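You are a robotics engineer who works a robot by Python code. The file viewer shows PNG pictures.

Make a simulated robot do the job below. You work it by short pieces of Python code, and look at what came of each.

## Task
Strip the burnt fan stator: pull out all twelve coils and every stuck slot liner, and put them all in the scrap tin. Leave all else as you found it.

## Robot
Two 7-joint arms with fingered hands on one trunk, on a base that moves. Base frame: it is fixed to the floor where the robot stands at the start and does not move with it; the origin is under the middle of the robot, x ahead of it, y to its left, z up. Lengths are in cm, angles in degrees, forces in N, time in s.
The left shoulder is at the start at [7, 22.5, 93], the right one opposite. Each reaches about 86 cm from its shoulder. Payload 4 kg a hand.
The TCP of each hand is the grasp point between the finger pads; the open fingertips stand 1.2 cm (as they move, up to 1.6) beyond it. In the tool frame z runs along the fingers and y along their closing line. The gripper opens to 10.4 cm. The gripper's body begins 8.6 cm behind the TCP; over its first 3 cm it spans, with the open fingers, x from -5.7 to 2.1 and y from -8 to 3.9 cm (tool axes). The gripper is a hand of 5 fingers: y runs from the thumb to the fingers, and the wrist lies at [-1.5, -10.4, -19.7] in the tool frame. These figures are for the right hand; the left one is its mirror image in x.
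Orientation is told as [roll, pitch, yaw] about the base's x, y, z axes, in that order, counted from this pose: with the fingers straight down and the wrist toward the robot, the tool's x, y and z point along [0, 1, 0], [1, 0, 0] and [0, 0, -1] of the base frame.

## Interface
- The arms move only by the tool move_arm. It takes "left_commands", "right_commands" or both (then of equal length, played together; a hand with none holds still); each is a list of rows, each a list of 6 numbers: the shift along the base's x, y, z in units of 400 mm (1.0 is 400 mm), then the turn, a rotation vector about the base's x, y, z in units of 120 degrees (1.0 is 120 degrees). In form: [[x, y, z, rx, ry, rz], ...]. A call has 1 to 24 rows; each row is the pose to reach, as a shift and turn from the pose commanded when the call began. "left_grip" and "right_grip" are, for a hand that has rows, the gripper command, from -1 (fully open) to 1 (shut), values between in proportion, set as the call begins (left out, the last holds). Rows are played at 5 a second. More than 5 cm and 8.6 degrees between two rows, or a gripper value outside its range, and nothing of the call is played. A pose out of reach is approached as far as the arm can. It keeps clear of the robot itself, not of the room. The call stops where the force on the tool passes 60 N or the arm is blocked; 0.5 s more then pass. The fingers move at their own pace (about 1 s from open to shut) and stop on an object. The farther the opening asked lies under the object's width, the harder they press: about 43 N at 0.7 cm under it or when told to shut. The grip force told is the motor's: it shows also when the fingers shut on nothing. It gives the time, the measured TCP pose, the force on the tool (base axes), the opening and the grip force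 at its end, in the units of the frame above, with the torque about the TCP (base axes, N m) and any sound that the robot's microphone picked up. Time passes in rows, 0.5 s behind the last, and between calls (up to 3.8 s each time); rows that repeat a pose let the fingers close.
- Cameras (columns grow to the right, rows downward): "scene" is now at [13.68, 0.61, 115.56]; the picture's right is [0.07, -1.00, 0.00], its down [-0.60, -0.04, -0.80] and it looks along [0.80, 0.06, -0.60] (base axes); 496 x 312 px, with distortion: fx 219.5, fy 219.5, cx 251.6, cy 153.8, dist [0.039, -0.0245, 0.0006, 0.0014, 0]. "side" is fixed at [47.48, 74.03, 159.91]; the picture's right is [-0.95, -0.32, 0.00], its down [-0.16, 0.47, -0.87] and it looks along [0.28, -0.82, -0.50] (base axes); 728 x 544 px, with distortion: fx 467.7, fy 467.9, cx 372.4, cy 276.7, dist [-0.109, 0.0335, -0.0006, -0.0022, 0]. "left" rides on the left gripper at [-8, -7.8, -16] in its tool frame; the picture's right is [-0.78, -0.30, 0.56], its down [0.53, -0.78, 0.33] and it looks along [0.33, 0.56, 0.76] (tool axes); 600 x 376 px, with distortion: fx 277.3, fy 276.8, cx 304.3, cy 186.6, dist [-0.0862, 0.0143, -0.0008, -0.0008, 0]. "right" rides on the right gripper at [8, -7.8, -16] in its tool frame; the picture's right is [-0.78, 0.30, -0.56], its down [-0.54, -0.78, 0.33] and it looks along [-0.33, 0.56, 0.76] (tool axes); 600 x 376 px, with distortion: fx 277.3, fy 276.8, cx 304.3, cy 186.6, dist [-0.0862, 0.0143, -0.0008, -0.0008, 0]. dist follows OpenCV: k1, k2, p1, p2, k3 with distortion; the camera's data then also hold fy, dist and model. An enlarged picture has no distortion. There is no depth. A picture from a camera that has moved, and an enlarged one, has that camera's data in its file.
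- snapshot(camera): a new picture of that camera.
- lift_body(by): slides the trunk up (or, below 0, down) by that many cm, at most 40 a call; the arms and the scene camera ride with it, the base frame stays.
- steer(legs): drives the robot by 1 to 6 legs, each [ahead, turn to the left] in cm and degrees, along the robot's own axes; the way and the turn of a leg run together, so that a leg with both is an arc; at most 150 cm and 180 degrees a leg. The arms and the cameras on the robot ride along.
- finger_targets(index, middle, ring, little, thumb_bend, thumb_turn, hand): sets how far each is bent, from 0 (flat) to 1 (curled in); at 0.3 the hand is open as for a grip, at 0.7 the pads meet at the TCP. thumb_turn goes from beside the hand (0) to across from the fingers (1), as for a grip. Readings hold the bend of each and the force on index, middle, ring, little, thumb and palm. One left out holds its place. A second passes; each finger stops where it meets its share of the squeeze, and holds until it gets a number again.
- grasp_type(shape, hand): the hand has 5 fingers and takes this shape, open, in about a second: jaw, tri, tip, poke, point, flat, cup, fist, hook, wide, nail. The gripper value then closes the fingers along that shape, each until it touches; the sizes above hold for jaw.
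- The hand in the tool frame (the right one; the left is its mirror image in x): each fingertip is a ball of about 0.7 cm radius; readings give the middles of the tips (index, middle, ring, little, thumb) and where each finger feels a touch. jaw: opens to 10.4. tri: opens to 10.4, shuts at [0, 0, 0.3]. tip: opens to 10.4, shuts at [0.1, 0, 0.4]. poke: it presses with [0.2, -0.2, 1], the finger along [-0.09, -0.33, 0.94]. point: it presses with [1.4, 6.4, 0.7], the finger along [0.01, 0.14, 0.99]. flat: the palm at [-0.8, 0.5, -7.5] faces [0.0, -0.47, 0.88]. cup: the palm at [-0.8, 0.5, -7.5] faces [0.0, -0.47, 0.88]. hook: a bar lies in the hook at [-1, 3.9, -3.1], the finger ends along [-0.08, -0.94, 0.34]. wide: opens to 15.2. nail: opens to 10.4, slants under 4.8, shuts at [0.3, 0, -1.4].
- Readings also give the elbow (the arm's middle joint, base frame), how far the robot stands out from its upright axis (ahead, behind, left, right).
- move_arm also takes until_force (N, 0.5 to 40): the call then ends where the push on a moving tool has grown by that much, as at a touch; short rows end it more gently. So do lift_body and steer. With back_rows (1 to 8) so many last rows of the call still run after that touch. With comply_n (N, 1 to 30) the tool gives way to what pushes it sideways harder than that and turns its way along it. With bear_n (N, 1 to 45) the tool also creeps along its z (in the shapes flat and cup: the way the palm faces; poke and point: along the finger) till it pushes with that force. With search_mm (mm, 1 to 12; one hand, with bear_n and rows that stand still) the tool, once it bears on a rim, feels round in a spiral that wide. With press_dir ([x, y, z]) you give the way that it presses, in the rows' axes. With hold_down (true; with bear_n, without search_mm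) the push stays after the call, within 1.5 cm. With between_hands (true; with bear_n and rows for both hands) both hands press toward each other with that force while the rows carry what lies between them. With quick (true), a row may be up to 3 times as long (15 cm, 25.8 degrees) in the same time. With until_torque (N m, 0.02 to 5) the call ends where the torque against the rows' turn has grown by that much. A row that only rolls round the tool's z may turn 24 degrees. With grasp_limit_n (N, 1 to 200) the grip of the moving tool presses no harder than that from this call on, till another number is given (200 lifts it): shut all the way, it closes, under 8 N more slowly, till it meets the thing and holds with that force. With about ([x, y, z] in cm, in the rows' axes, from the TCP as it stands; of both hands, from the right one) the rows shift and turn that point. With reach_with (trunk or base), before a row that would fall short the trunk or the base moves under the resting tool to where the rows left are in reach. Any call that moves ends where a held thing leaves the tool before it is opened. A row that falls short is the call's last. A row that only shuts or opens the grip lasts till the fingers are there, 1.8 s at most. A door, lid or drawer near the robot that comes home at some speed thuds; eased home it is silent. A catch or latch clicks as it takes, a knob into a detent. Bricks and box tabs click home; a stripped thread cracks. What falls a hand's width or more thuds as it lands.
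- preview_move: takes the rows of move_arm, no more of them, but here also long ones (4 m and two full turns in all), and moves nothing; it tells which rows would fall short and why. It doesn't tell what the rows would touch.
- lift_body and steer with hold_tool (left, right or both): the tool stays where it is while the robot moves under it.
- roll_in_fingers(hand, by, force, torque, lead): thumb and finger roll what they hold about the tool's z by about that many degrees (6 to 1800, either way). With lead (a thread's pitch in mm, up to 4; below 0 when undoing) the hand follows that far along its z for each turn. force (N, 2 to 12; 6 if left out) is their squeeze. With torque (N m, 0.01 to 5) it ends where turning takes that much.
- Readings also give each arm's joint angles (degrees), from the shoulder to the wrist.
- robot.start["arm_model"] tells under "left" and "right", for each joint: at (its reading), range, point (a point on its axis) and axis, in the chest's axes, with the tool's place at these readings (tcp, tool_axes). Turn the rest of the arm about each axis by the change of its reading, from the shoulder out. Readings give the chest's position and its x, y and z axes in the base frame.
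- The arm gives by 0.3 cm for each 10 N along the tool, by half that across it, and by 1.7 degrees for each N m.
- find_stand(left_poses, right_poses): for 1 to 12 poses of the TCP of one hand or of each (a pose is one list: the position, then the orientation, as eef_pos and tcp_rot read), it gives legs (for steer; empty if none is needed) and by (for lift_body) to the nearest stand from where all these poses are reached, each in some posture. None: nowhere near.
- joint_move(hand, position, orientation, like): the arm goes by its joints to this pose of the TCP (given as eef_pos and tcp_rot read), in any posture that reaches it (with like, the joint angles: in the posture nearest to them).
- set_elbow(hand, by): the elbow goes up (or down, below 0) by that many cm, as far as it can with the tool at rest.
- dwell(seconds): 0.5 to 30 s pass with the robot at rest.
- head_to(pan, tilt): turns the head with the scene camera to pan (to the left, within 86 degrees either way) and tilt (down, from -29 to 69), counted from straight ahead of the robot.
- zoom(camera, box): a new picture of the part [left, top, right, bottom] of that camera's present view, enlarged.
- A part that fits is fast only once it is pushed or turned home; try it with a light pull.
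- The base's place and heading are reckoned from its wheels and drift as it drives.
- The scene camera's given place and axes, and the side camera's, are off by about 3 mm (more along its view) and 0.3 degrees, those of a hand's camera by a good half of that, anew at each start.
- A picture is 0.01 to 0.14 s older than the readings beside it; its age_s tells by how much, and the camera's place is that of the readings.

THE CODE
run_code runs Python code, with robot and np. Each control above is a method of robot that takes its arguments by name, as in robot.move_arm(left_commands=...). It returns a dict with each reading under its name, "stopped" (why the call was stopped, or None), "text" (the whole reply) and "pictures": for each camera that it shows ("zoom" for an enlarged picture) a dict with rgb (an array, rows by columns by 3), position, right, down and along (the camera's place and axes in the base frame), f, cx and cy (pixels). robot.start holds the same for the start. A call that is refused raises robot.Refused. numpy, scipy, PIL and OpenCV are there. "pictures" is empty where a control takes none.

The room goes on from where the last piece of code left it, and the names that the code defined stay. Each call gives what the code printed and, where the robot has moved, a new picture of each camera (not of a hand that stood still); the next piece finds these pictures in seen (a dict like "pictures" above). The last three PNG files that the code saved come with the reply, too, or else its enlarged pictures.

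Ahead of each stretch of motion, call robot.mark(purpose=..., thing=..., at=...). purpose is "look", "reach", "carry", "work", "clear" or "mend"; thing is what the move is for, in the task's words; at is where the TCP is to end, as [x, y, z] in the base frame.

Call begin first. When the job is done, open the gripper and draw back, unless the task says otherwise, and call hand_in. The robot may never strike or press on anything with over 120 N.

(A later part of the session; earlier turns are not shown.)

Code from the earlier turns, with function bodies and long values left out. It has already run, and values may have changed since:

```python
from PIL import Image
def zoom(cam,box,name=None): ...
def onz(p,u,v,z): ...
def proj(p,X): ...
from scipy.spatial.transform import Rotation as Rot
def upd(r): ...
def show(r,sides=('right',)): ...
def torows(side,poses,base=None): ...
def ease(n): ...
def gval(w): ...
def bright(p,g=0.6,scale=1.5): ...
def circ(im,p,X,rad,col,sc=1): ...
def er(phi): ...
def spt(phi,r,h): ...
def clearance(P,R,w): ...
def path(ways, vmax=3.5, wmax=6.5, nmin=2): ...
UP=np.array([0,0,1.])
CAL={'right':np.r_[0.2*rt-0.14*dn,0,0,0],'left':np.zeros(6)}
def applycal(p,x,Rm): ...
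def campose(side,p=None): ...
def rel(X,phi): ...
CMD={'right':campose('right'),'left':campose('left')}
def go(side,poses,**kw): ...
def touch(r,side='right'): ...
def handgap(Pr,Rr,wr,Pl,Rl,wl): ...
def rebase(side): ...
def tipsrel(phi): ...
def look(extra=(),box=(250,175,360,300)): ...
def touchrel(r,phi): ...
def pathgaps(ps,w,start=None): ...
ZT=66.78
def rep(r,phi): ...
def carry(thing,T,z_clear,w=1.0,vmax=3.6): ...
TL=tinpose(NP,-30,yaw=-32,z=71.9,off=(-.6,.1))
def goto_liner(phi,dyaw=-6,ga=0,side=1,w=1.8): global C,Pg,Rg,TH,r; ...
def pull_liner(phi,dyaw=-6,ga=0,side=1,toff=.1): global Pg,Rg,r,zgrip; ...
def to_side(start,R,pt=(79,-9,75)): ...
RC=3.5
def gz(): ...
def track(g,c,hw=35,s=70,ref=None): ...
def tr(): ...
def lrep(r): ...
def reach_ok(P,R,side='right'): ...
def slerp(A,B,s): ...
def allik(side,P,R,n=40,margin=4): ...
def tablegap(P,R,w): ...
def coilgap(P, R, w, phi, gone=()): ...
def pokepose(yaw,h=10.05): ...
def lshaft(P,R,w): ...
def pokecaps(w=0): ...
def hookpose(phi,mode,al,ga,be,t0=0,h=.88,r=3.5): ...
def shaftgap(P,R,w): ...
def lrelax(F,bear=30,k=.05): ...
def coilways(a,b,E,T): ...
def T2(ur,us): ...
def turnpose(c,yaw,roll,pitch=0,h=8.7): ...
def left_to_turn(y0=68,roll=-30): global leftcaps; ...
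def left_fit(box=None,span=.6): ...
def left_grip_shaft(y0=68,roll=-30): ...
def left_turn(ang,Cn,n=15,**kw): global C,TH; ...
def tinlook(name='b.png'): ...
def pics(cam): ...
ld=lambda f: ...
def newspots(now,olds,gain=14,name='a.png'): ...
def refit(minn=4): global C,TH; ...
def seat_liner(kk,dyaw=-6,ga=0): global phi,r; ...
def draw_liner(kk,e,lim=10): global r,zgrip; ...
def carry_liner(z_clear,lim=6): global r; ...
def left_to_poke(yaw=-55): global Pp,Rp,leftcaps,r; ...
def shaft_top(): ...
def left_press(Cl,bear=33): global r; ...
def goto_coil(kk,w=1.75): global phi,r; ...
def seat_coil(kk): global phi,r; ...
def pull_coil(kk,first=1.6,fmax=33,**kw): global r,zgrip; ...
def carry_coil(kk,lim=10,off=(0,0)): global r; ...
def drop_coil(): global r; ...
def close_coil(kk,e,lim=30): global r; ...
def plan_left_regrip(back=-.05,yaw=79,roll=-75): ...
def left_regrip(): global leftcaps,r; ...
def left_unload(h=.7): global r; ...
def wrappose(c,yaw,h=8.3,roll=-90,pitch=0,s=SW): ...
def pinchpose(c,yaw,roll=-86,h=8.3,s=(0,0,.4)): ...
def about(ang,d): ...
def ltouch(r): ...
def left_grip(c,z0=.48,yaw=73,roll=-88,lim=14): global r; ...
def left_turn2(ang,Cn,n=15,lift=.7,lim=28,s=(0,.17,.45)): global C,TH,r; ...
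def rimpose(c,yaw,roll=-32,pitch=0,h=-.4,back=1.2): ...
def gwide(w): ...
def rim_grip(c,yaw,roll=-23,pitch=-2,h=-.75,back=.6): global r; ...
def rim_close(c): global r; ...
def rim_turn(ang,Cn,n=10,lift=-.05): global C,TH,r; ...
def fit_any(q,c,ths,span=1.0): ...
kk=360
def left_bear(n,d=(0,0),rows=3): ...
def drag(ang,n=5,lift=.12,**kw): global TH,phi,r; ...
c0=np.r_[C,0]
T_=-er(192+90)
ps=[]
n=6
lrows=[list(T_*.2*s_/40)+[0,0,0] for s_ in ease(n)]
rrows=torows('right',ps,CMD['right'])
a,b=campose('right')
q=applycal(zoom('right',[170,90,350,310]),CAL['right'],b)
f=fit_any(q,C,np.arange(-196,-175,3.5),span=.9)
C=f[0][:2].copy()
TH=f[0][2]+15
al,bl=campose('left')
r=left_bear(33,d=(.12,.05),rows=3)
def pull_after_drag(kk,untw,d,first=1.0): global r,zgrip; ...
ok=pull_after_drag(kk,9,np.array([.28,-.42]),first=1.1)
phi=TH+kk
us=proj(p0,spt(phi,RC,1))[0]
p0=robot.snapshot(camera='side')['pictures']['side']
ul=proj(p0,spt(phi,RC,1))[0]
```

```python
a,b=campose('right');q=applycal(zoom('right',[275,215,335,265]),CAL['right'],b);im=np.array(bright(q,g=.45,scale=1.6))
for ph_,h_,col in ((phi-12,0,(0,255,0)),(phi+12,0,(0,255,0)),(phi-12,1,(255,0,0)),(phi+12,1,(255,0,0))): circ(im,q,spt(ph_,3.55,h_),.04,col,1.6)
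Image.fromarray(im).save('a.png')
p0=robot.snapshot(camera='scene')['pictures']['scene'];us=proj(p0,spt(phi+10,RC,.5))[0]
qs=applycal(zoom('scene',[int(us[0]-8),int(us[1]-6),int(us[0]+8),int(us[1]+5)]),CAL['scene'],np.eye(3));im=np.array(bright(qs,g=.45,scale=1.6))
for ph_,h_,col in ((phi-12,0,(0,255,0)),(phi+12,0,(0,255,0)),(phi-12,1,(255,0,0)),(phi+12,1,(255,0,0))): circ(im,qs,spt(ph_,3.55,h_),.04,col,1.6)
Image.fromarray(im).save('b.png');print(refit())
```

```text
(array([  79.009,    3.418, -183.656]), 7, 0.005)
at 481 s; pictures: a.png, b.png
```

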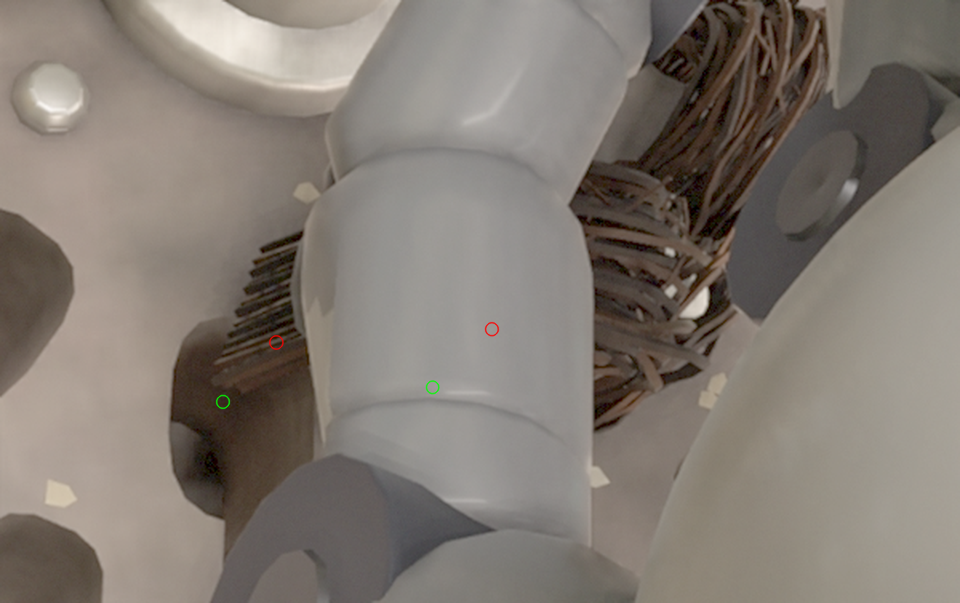

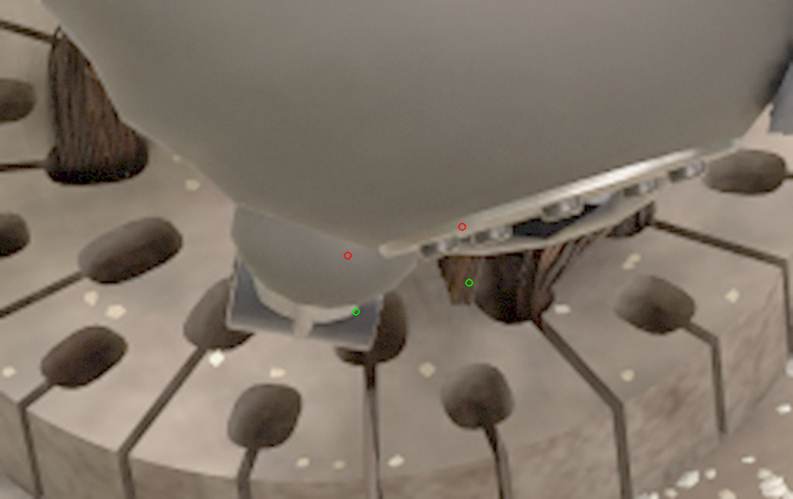

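```python
phi=TH+kk
for uv in ((218,388),(265,250)):
    print([rel(onz(q,uv[0]/1.6,uv[1]/1.6,ZT+h),phi).tolist() for h in (0,.3,.6)])
for uv in ((452,303),(474,303)):
    print([rel(onz(qs,uv[0]/1.6,uv[1]/1.6,ZT+h),phi).tolist() for h in (0,.3,.6)])
print('tips',tipsrel(phi),phi,'cam',rel(q['position'],phi))
# leg direction: where the outer strand passes behind the thumb
for uv in ((308,347),(300,232)):
    print([rel(onz(q,uv[0]/1.6,uv[1]/1.6,ZT+h),phi).tolist() for h in (.4,.8,1.2,1.6)])
a,b=campose('right');print([rel(a+b@np.array(v),phi).tolist() for v in ([.3,0,-.7],[.3,0,-1.4])])
```

```text
[[3.2, -1.01, 0.0], [3.3, -1.14, 0.3], [3.4, -1.27, 0.6]]
[[2.29, -0.48, 0.0], [2.41, -0.62, 0.3], [2.53, -0.75, 0.6]]
[[3.61, 0.18, 0.0], [3.9, 0.12, 0.3], [4.2, 0.06, 0.6]]
[[3.71, 0.44, 0.0], [4.01, 0.38, 0.3], [4.3, 0.32, 0.6]]
tips [[3.2, -0.86, 3.75], [3.94, -1.24, 3.7]] 191.344 cam [ 9.71 -9.09 18.92]
[[3.12, -0.52, 0.4], [3.27, -0.7, 0.8], [3.41, -0.89, 1.2], [3.55, -1.07, 1.6]]
[[2.35, -0.39, 0.4], [2.5, -0.58, 0.8], [2.66, -0.77, 1.2], [2.82, -0.96, 1.6]]
[[3.36, -1.06, 2.99], [3.51, -0.95, 3.66]]
at 481 s; pictures: none, as the robot has not moved
```

```python
a,b=rebase('right');E=er(phi);T_=er(phi+90)
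Rn=Rot.from_euler('z',3,degrees=True).as_matrix()@b
ps=[(a+UP*.3+T_*.2+E*.1,b),(a+UP*.45+T_*.6+E*.05,slerp(b,Rn,.5)),(a+UP*.45+T_*.9,Rn)]
print([round(float(clearance(p_,t_,1.8)[0]),2) for p_,t_ in ps],round(float(clearance(a,b,0)[0]),2),[handgap(p_,t_,1.8,*campose('left'),1) for p_,t_ in ps])
robot.mark(purpose='mend',thing='coil',at=list(ps[-1][0]))
r=go('right',ps,grip=gval(1.8));print(refit());phi=TH+kk;rep(r,phi)
a,b=campose('right');q=applycal(zoom('right',[265,195,345,265]),CAL['right'],b);im=np.array(bright(q,g=.45,scale=1.6));Image.fromarray(im).save('a.png')
p0=robot.snapshot(camera='scene')['pictures']['scene'];us=proj(p0,spt(phi+10,RC,.5))[0]
qs=applycal(zoom('scene',[int(us[0]-12),int(us[1]-9),int(us[0]+12),int(us[1]+8)]),CAL['scene'],np.eye(3));bright(qs,g=.45,scale=1.6).save('b.png')
```

```text
[-0.37, -0.17, -0.01] -0.52 [0.43, 0.58, 0.71]
(array([  78.987,    3.352, -183.428]), 9, 0.005)
t 481.7 tcp [75.53, 2.87, 69.49] F(r,t,z) [-0.9, -0.6, -0.5] w 2.08 gf 0.0 ff [0.0, 1.5] tips [[1.96, 0.45, 4.34], [5.28, -1.23, 4.16]] touch [[4.98, -0.68, 3.32]] []
at 482 s; pictures: scene, right, side, a.png, b.png
```

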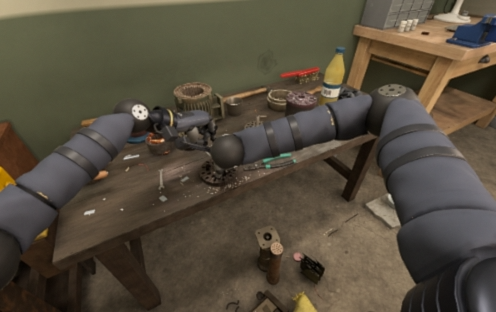

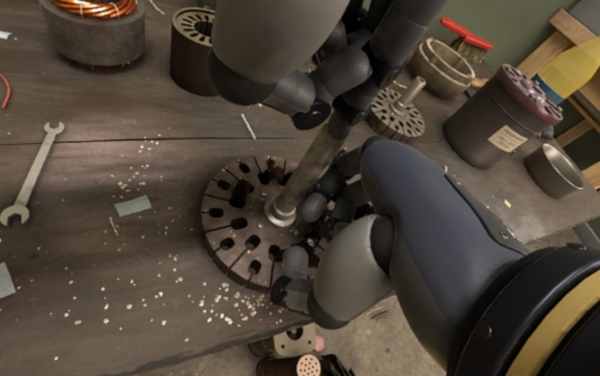

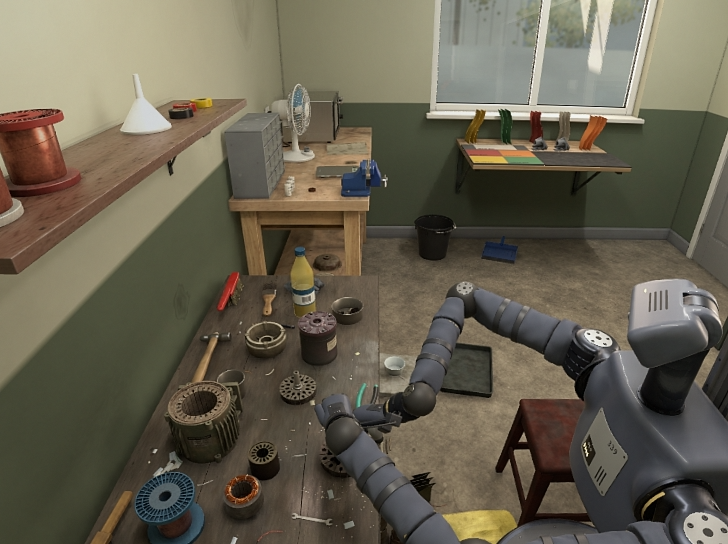

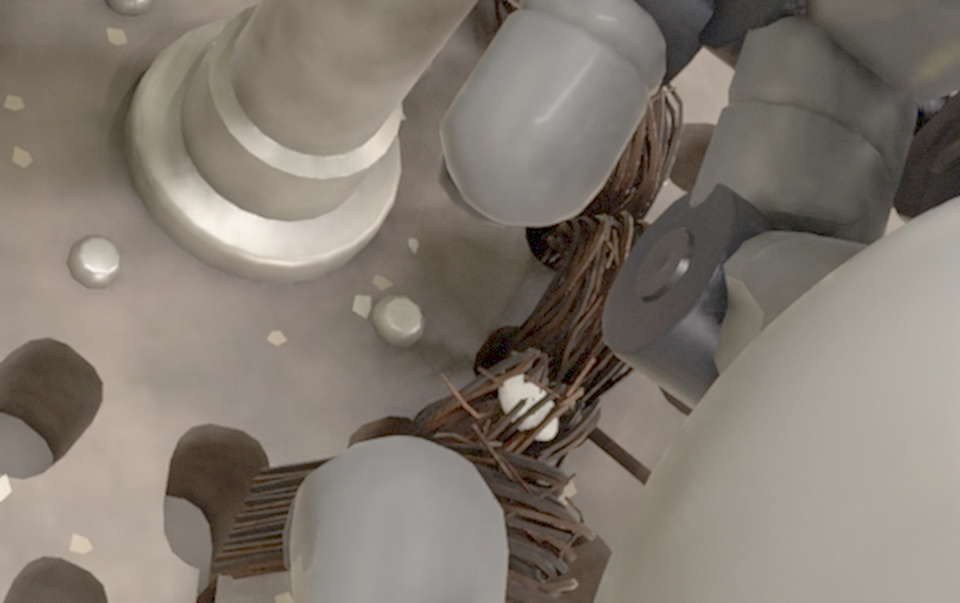

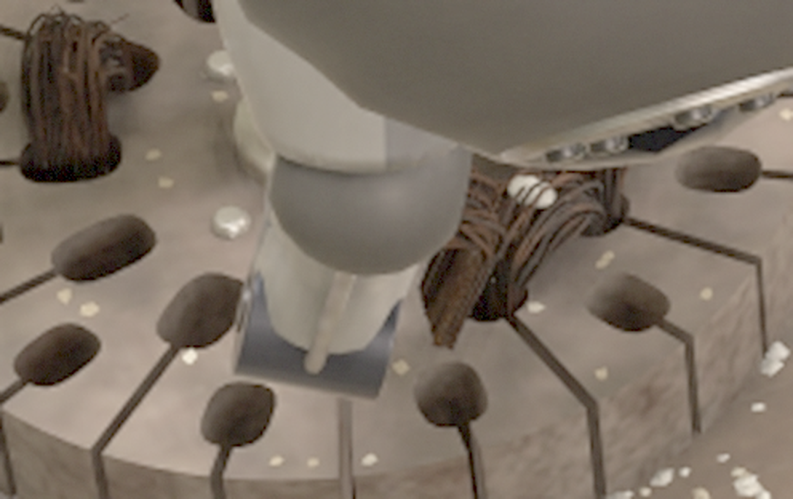

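```python
a,b=rebase('right');E=er(phi);X=np.r_[b[:2,0],0];X/=np.linalg.norm(X)
ps=[(a+UP*.3+E*.3-X*.2,b),(a+UP*.75+E*.6-X*.7,b),(a+UP*1.1+E*.7-X*1.3,b)]
print([round(float(clearance(p_,t_,2)[0]),2) for p_,t_ in ps],[handgap(p_,t_,2,*campose('left'),1) for p_,t_ in ps])
robot.mark(purpose='carry',thing='coil',at=list(TL[0]))
r=go('right',ps);rep(r,phi);print(r['right_fingertips'][::4],touch(r))
a,b=campose('right');q=applycal(zoom('right',[255,205,345,295]),CAL['right'],b);im=np.array(bright(q,g=.45,scale=1.6));Image.fromarray(im).save('a.png')
p0=robot.snapshot(camera='scene')['pictures']['scene'];us=proj(p0,spt(phi+15,5,2))[0]
qs=applycal(zoom('scene',[int(us[0]-14),int(us[1]-11),int(us[0]+14),int(us[1]+10)]),CAL['scene'],np.eye(3));bright(qs,g=.45,scale=1.6).save('b.png')
```

```text
[0.16, 0.83, 1.48] [0.64, 0.46, 0.57]
t 483.6 tcp [74.68, 1.3, 70.48] F(r,t,z) [-0.5, -0.3, -0.2] w 1.81 gf 0.0 ff [0.1, 1.6] tips [[3.26, 1.71, 5.31], [6.24, 0.25, 5.18]] touch [[5.91, 0.61, 4.29]] [] 
[[0.33, 1.64, -1.33], [0.26, -1.67, -1.58]] ['right_touch: [-, -, -, -, [-0.12, -1.31, -0.71]]']
at 484 s; pictures: scene, right, side, a.png, b.png
```

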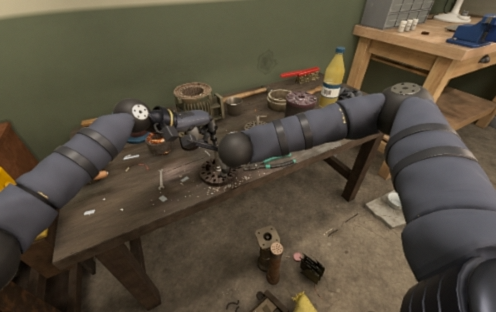

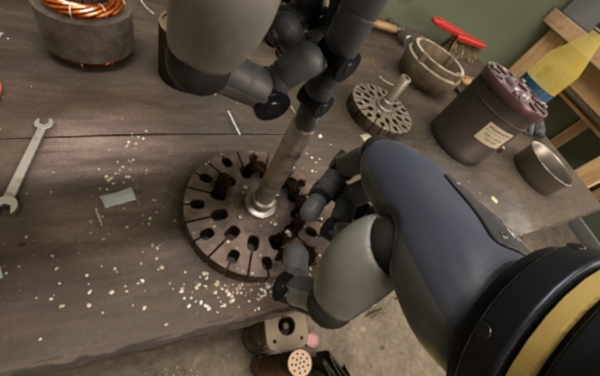

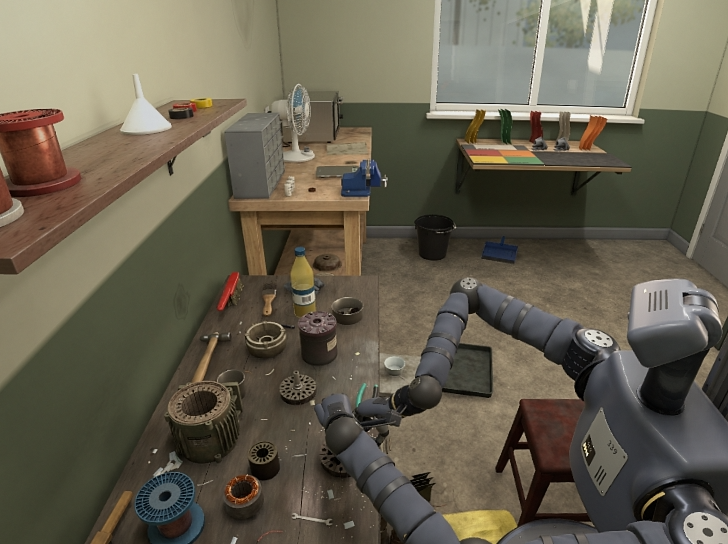

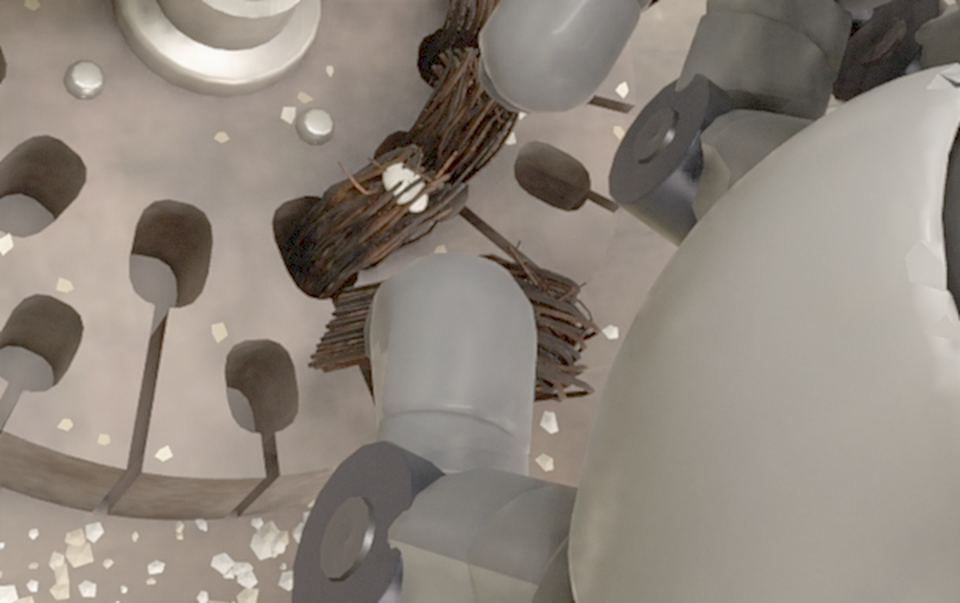

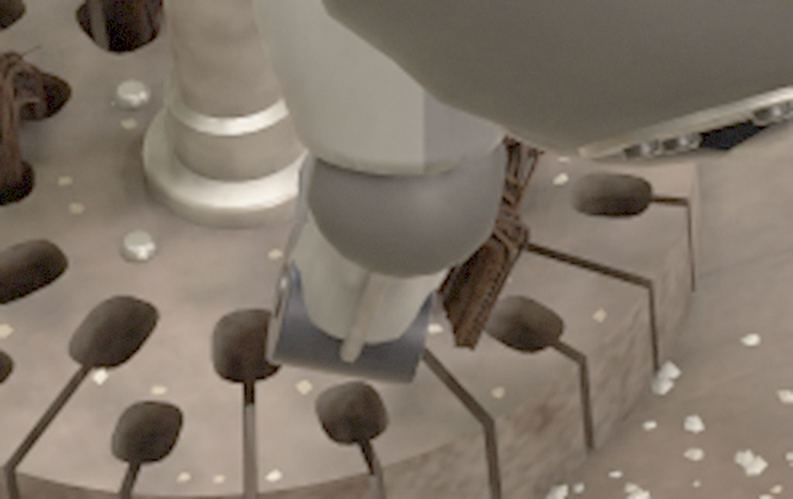

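```python
a,b=CMD['right'];CMD['left']=campose('left');T=(TL[0]+np.array([.5,.1,.5]),TL[1]);X=np.r_[b[:2,0],0];X/=np.linalg.norm(X)
ways=[(a,b),(a+UP*.9-X*2.2+np.array([1.5,-2.,0]),slerp(b,T[1],.06)),(np.array([86.5,-26,74.5]),slerp(b,T[1],.55)),(T[0]+[-5,4.5,3.8],slerp(b,T[1],.92)),(T[0]+[-1.3,1.1,2.4],T[1]),T]
ps=path(ways,vmax=3.3);g=pathgaps(ps,1.8);print(len(ps),g)
pv=robot.preview_move(right_commands=torows('right',ps,CMD['right']))['text'];print(pv[:100])
if pv.startswith('every') and min(g.values())>.3:
    robot.mark(purpose='carry',thing='coil',at=list(T[0]))
    r=go('right',ps);show(r);print(touch(r),r['right_fingertips'][::4],r['right_bend'])
    tinlook('a.png');bright(zoom('side',[326,284,368,326]),g=.6,scale=1.1).save('b.png')
```

```text
20 {'motor': 2.7, 'bottle': 8.2, 'st2': 10.0, 'tin': 1.3, 'table': 4.6, 'shaft': 2.2, 'left': 1.0}
every row is in reach
right fingertips at the last pose, as now bent (base frame): [[100.9, -54.4, 7
t 488.6 stopped None
  right [100.08, -54.42, 71.86] [0.1, -30.0, -32.0] F [0.9, -0.1, 0.2] w 1.73 gf 0.1 ff [0.0, 0.1, 0.1, 0.0, 0.1, 0.0]
[] [[0.33, 1.64, -1.33], [0.27, -1.64, -1.47]] [0.72, 0.93, 0.95, 0.96, 0.5, 1.0]
at 489 s; pictures: scene, right, side, a.png, b.png
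```

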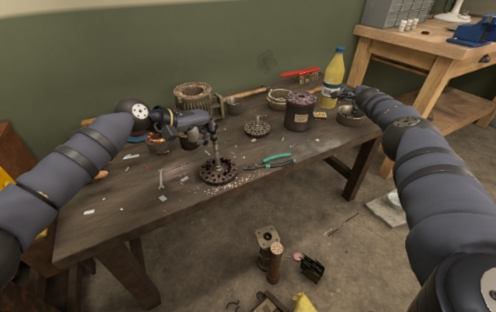

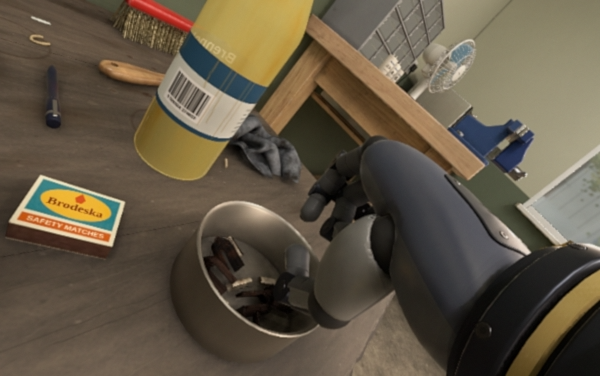

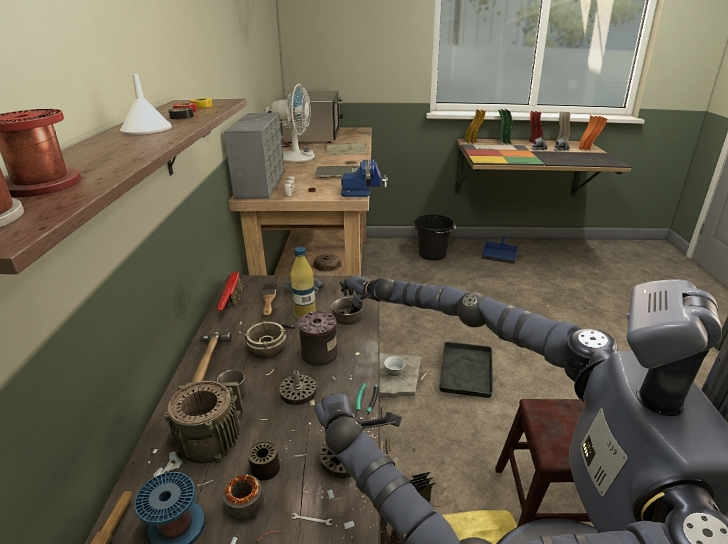

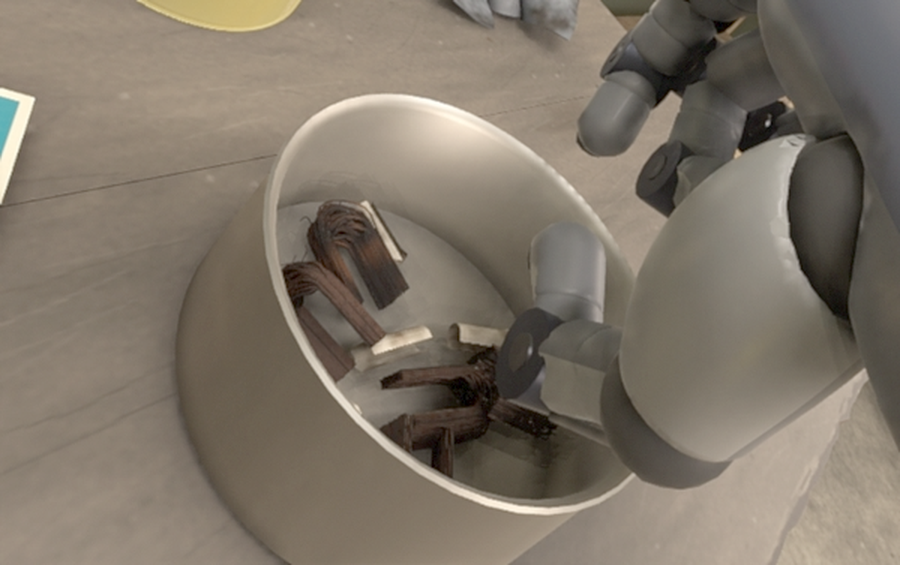

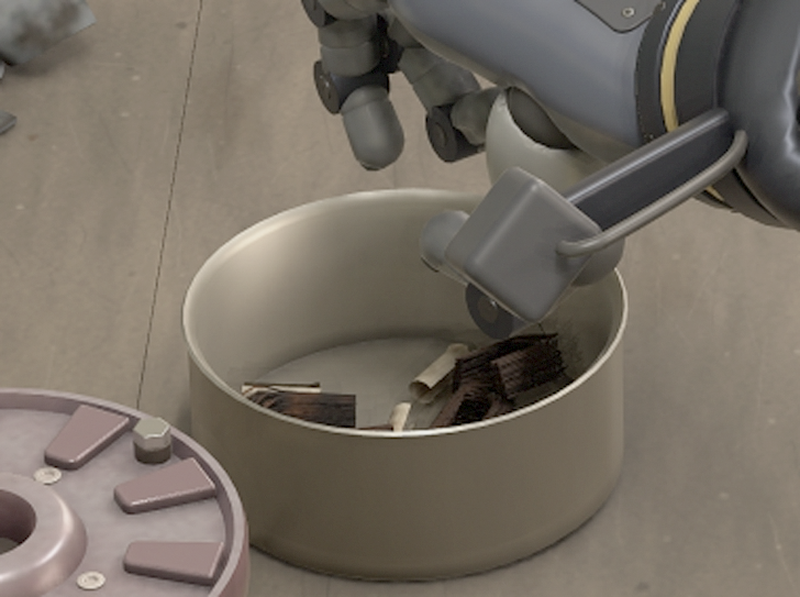

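```python
print(r['text'][:1500])
bright(zoom('scene',[190,110,380,200]),g=.55,scale=2.2).save('a.png')
bright(zoom('side',[300,290,420,470]),g=.6,scale=1.5).save('b.png')
bright(zoom('right',[215,265,315,345]),g=.45,scale=1.6).save('c.png')
```

```text
t: 488.6
left_eef_pos: [78.79, 3.64, 77.47]
left_tcp_rot: [-5.2, -20.7, -54.4]
left_wrist_force: [2.8, -0.7, 31.9]
left_still pressing with: 33
left_ft_torque: [-0.31, -0.16, 0.04]
left_grip_width: 0.0
left_grip_force: 0.1
left_shape: poke
left_bend: [0.68, 0.93, 0.95, 0.96, 1.0, 1.0]
left_finger forces: [32.3, 0.0, 0.0, 0.0, 0.0, 0.1]
left_fingertips: [[-0.21, 0.33, 0.42], [0.94, -0.44, -4.75], [2.51, -0.7, -5.55], [3.66, -0.88, -6.19], [-0.61, -0.37, -4.13]]
left_touch: [[-0.16, 0.7, 1.01], -, -, -, -]
left_joint angles: [79.3, 1.7, -71.3, 55.4, 100.8, -47.9, -30.1]
left_elbow: [45.07, 34.63, 88.01]
right_eef_pos: [100.08, -54.42, 71.86]
right_tcp_rot: [0.1, -30.0, -32.0]
right_wrist_force: [0.9, -0.1, 0.2]
right_ft_torque: [-0.02, -0.03, -0.01]
right_grip_width: 1.73
right_grip_force: 0.1
right_shape: nail
right_bend: [0.72, 0.93, 0.95, 0.96, 0.5, 1.0]
right_finger forces: [0.0, 0.1, 0.1, 0.0, 0.1, 0.0]
right_fingertips: [[0.33, 1.64, -1.33], [-0.9, -0.35, -4.69], [-2.42, -0.7, -5.43], [-3.62, -0.87, -6.2], [0.27, -1.64, -1.47]]
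right_joint angles: [82.4, 51.3, -113.3, 17.8, -113.5, 16.4, -125.6]
right_elbow: [55.19, -34.48, 89.61]
right joints allow a turn about the tool's z of: [10.0, 0.0]
trunk travel left (down, up): [-42.9, 51.1]
robot x, y, heading: [13.72, 2.01, 17.3]
stands out: [68.9, 27.0, 30.8, 83.2]
chest position: [13.55, 2.12, 93.47]
chest axes: [[0.955, 0.2967, 0.0037], [-0.2967, 0.955, -0.0008], [-0.0038, -0.0004, 1.0]]
head pan, tilt: [-28.0, 40.0]
stops s
at 489 s; pictures: a.png, b.png, c.png
```

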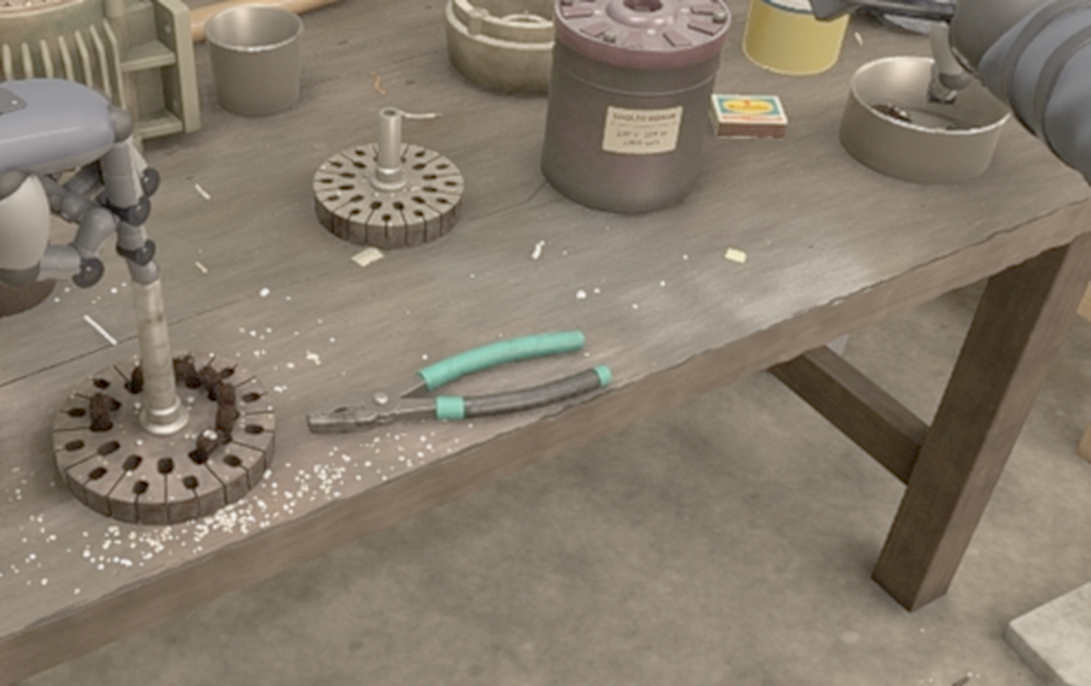

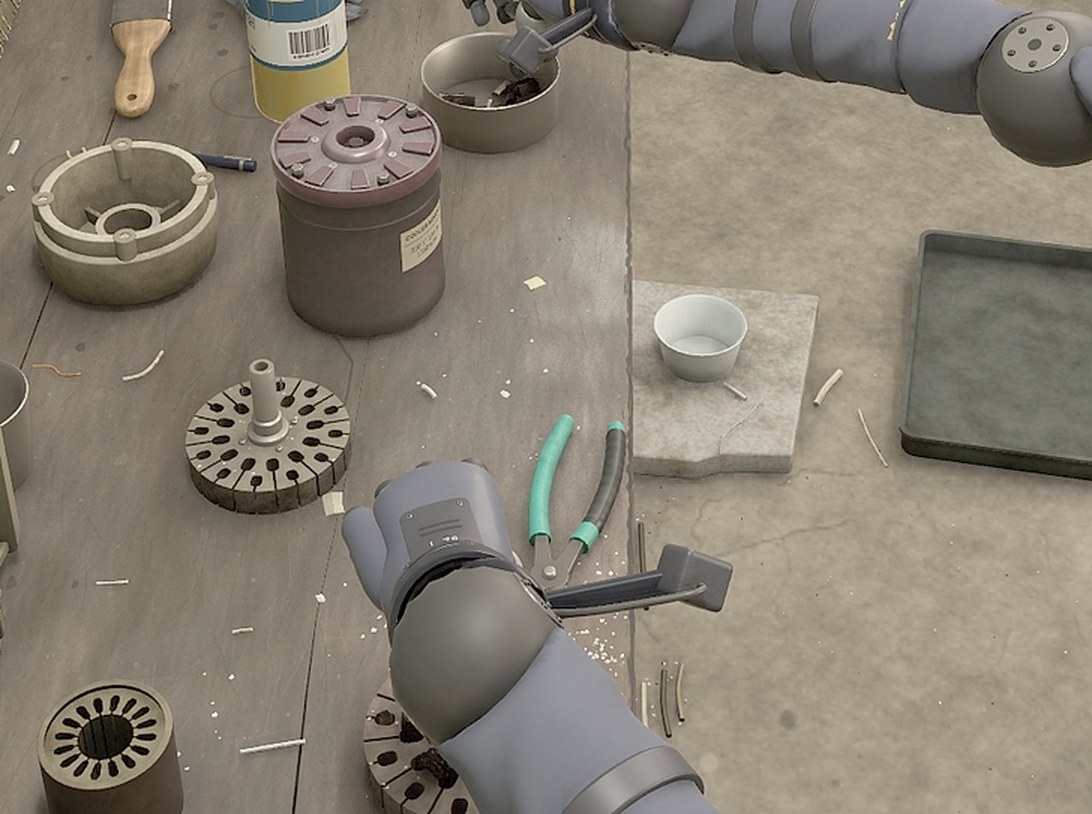

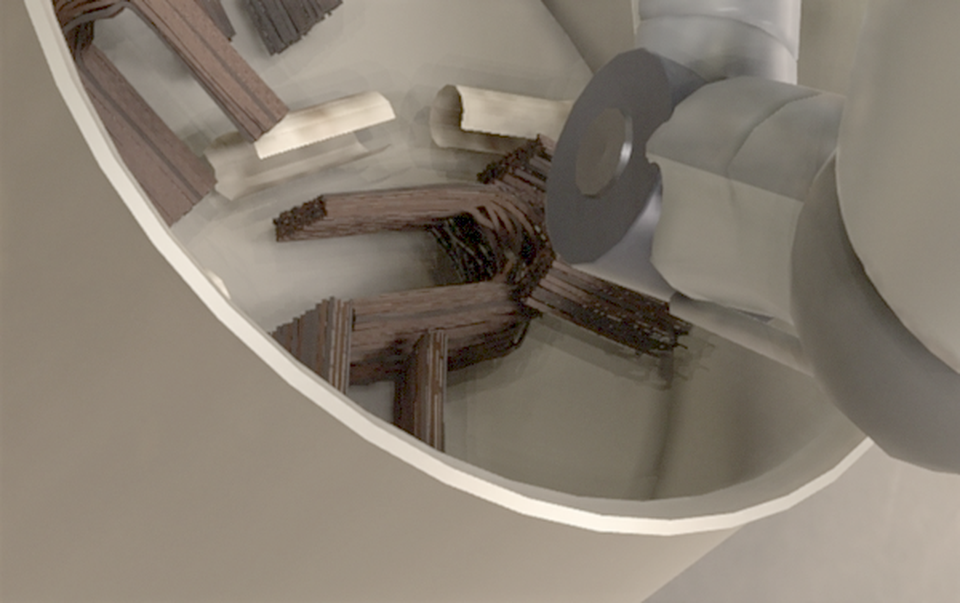

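```python
kk=390
ok=goto_coil(kk);print(ok)
if ok: e=seat_coil(kk)
```

```text
18 {'motor': 5.0, 'bottle': 8.7, 'st2': 9.8, 'tin': 1.8, 'table': 1.9, 'shaft': 0.1, 'left': 0.9}
(array([  78.894,    3.381, -183.458]), 9, 0.007)
t 492.7 tcp [76.55, 1.38, 67.18] F(r,t,z) [-1.1, 0.4, -0.4] w 1.73 gf 0.1 ff [0.1, 0.1] tips [[1.69, 0.68, 1.82], [4.62, -0.79, 1.59]] touch None [] 
left [1.8, -0.4, 31.9] [-0.21, 0.33, 0.42]
True
(array([  78.857,    3.315, -183.486]), 7, 0.005)
t 493.9 tcp [76.35, 0.84, 66.26] F(r,t,z) [0.6, 0.5, 3.1] w 1.82 gf 0.3 ff [0.0, 3.8] tips [[2.07, 0.77, 0.96], [5.0, -0.59, 0.81]] touch [[5.25, -0.46, -0.05]] [] 
err [-0.04 -0.06]
at 494 s; pictures: scene, right, side, a.png
```

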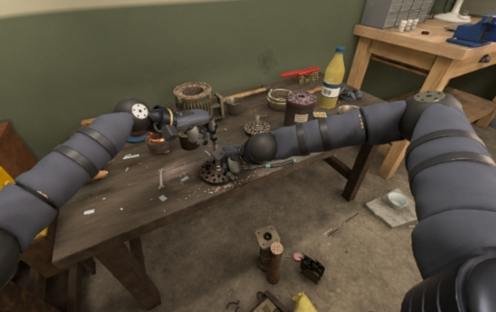

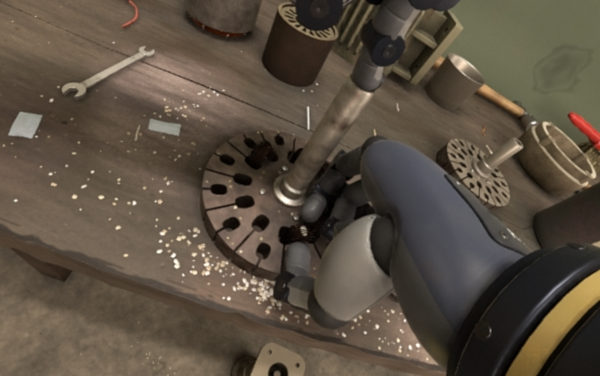

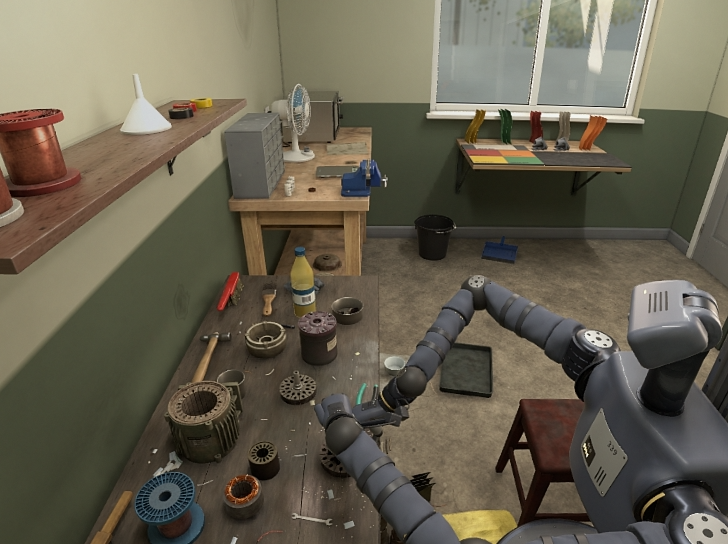

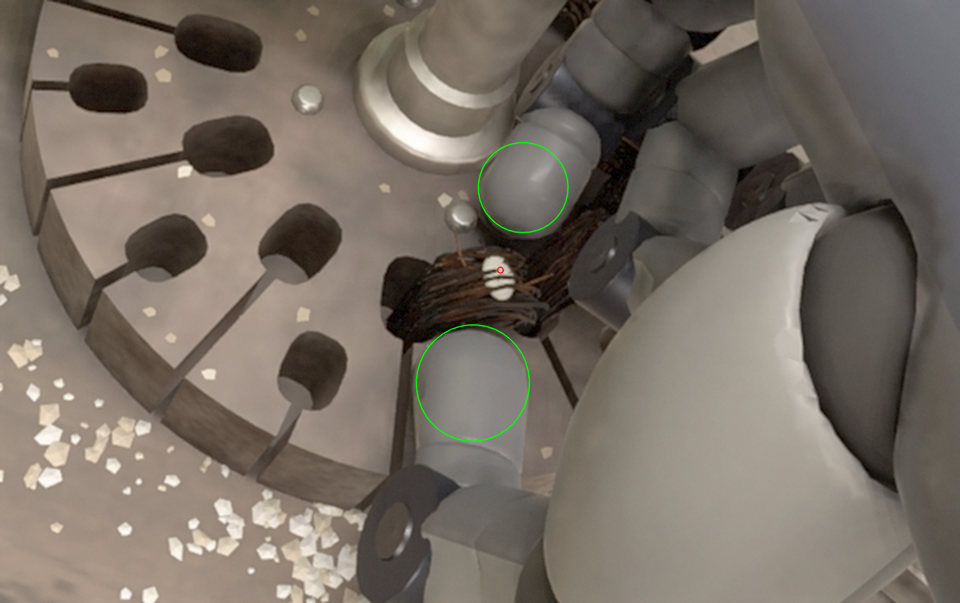

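```python
tp,tc=close_coil(kk,np.array([0,-.122]));print(tp,tc)
hook=tc[0][2]>.7 and tp[0][0]>2.45;print(hook)
```

```text
t 496.2 tcp [76.24, 1.01, 66.31] F(r,t,z) [-1.2, -0.4, 2.7] w 0.87 gf 30.2 ff [23.5, 23.9] tips [[2.37, 0.37, 0.97], [4.43, -0.52, 1.0]] touch [[2.85, 0.48, 0.3], [3.71, -0.8, 0.38]] [] 
[[0.35, 1.15, -1.34], [0.25, -1.07, -1.65]] ['left_mean force: [1.43, -1.3, 31.58]', 'right_mean force: [0.69, 1.1, 2.66]', 'right_touch: [[-0.11, 0.7, -0.81], -, -, -, [0.66, -0.64, -0.86]]']
[[ 2.37  0.37  0.97]
 [ 4.43 -0.52  1.  ]] [[ 2.85  0.48  0.3 ]
 [ 3.71 -0.8   0.38]]
False
at 496 s; pictures: scene, right, side
```

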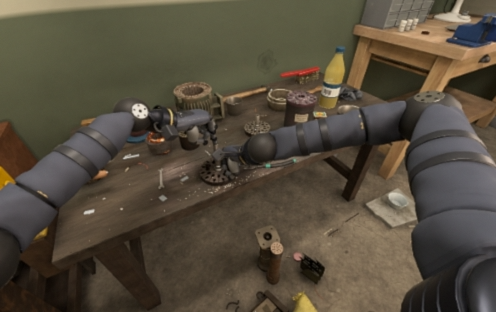

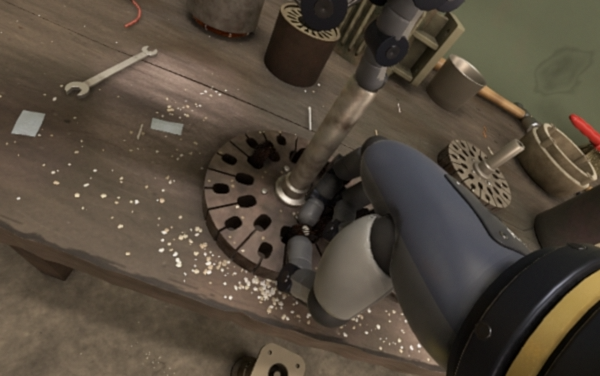

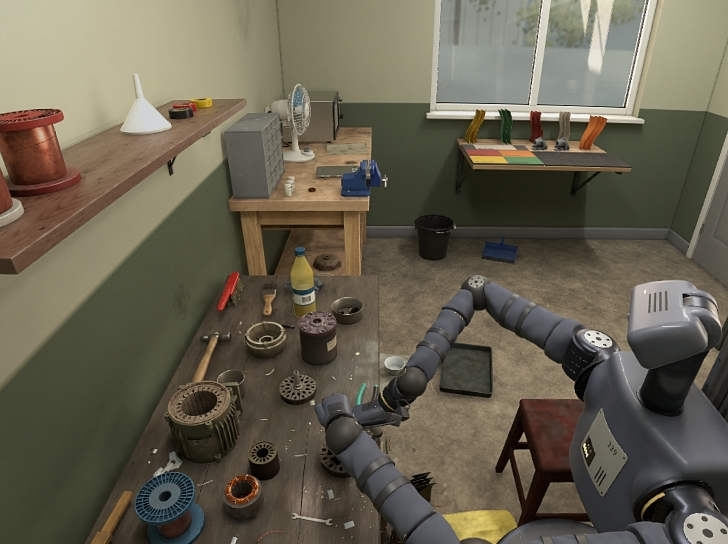

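```python
def reclose(kk,dt,dr=0,w=1.45):
    global r
    phi=TH+kk;a,b=rebase('right');d=er(phi)*dr+er(phi+90)*dt
    robot.mark(purpose='mend',thing='coil',at=list(a+d))
    r=go('right',[(a+UP*.15,b),(a+d*.6+UP*.25,b),(a+d+UP*.1,b)],grip=gval(w));a,b=CMD['right']
    r=go('right',[(a,b)]*4,grip=1,grasp_limit_n=30,bear_n=3,press_dir=[0,0,-1]);rep(r,phi);print(r['right_fingertips'][::4],touch(r))
    return np.array(tipsrel(phi)),np.array(touchrel(r,phi))
tp,tc=reclose(kk,-.22,.05)
```

```text
t 499.6 tcp [76.01, 1.25, 66.14] F(r,t,z) [-0.7, -1.9, 3.0] w 0.55 gf 30.1 ff [26.4, 27.0] tips [[2.52, 0.06, 0.94], [4.44, -0.68, 0.92]] touch [[2.91, 0.05, 0.84], [3.68, -0.82, 0.39]] [] 
[[0.4, 1.07, -1.38], [0.22, -0.96, -1.62]] ['left_mean force: [2.19, -1.64, 31.81]', 'right_mean force: [-0.76, 1.91, 3.05]', 'right_touch: [[0.22, 0.71, -1.36], -, -, -, [0.54, -0.41, -0.93]]']
at 500 s; pictures: scene, right, side
```

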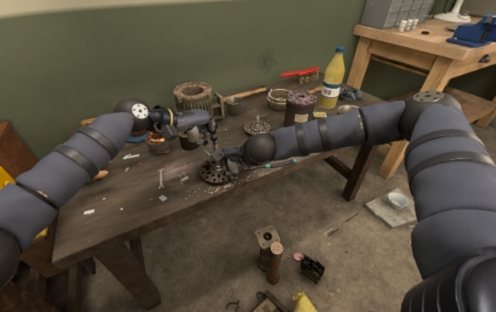

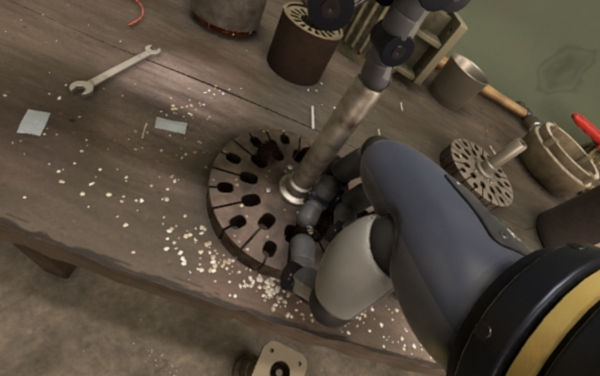

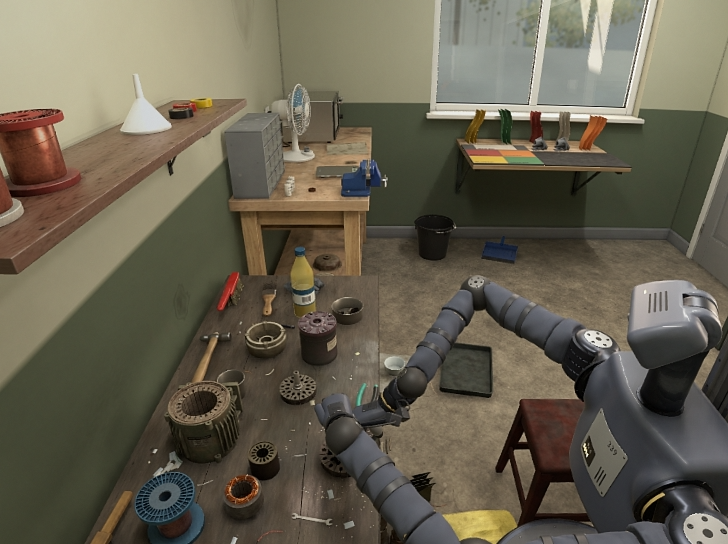

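```python
T0=-.08
ok=pull_coil(kk,first=1.9);print(ok,r['right_finger forces'])
```

```text
t 501.1 tcp [76.07, 1.21, 66.51] F(r,t,z) [-9.3, -3.5, -19.8] w 0.0 gf 31.0 ff [27.7, 20.4] tips [[2.57, 0.11, 1.15], [4.27, -0.54, 1.11]] touch [[2.82, -0.01, 1.14], [3.69, -0.9, 0.6]] [] 
t 501.7 tcp [76.06, 1.2, 66.54] F(r,t,z) [-11.3, -0.8, -25.1] w 0.0 gf 30.0 ff [30.9, 21.7] tips [[2.7, 0.14, 1.07], [4.4, -0.52, 1.04]] touch [[2.92, -0.03, 0.93], [3.77, -0.84, 0.54]] [] 
     [[0.25, 0.98, -1.19], [0.07, -0.82, -1.36]] [-2.6, -2.5, 35.8]
t 502.6 tcp [76.09, 1.07, 68.84] F(r,t,z) [0.8, 1.6, -0.1] w 0.39 gf 13.6 ff [18.4, 16.6] tips [[2.71, -0.01, 3.43], [4.51, -0.63, 3.4]] touch [[3.12, -0.13, 3.33], [3.85, -0.52, 3.18]] ['heard: pop'] 
     [[0.5, 0.81, -1.32], [0.24, -1.07, -1.56]] [1.0, -0.1, 31.8]
rise 2.55 [[0.5, 0.81, -1.32], [0.24, -1.07, -1.56]] ['right_touch: [[0.41, 0.38, -1.29], -, -, -, [0.39, -0.46, -1.23]]', 'heard: pop']
True [18.4, 0.0, 0.0, 0.1, 16.6, 0.0]
at 503 s; pictures: scene, right, side, a.png, b.png
```

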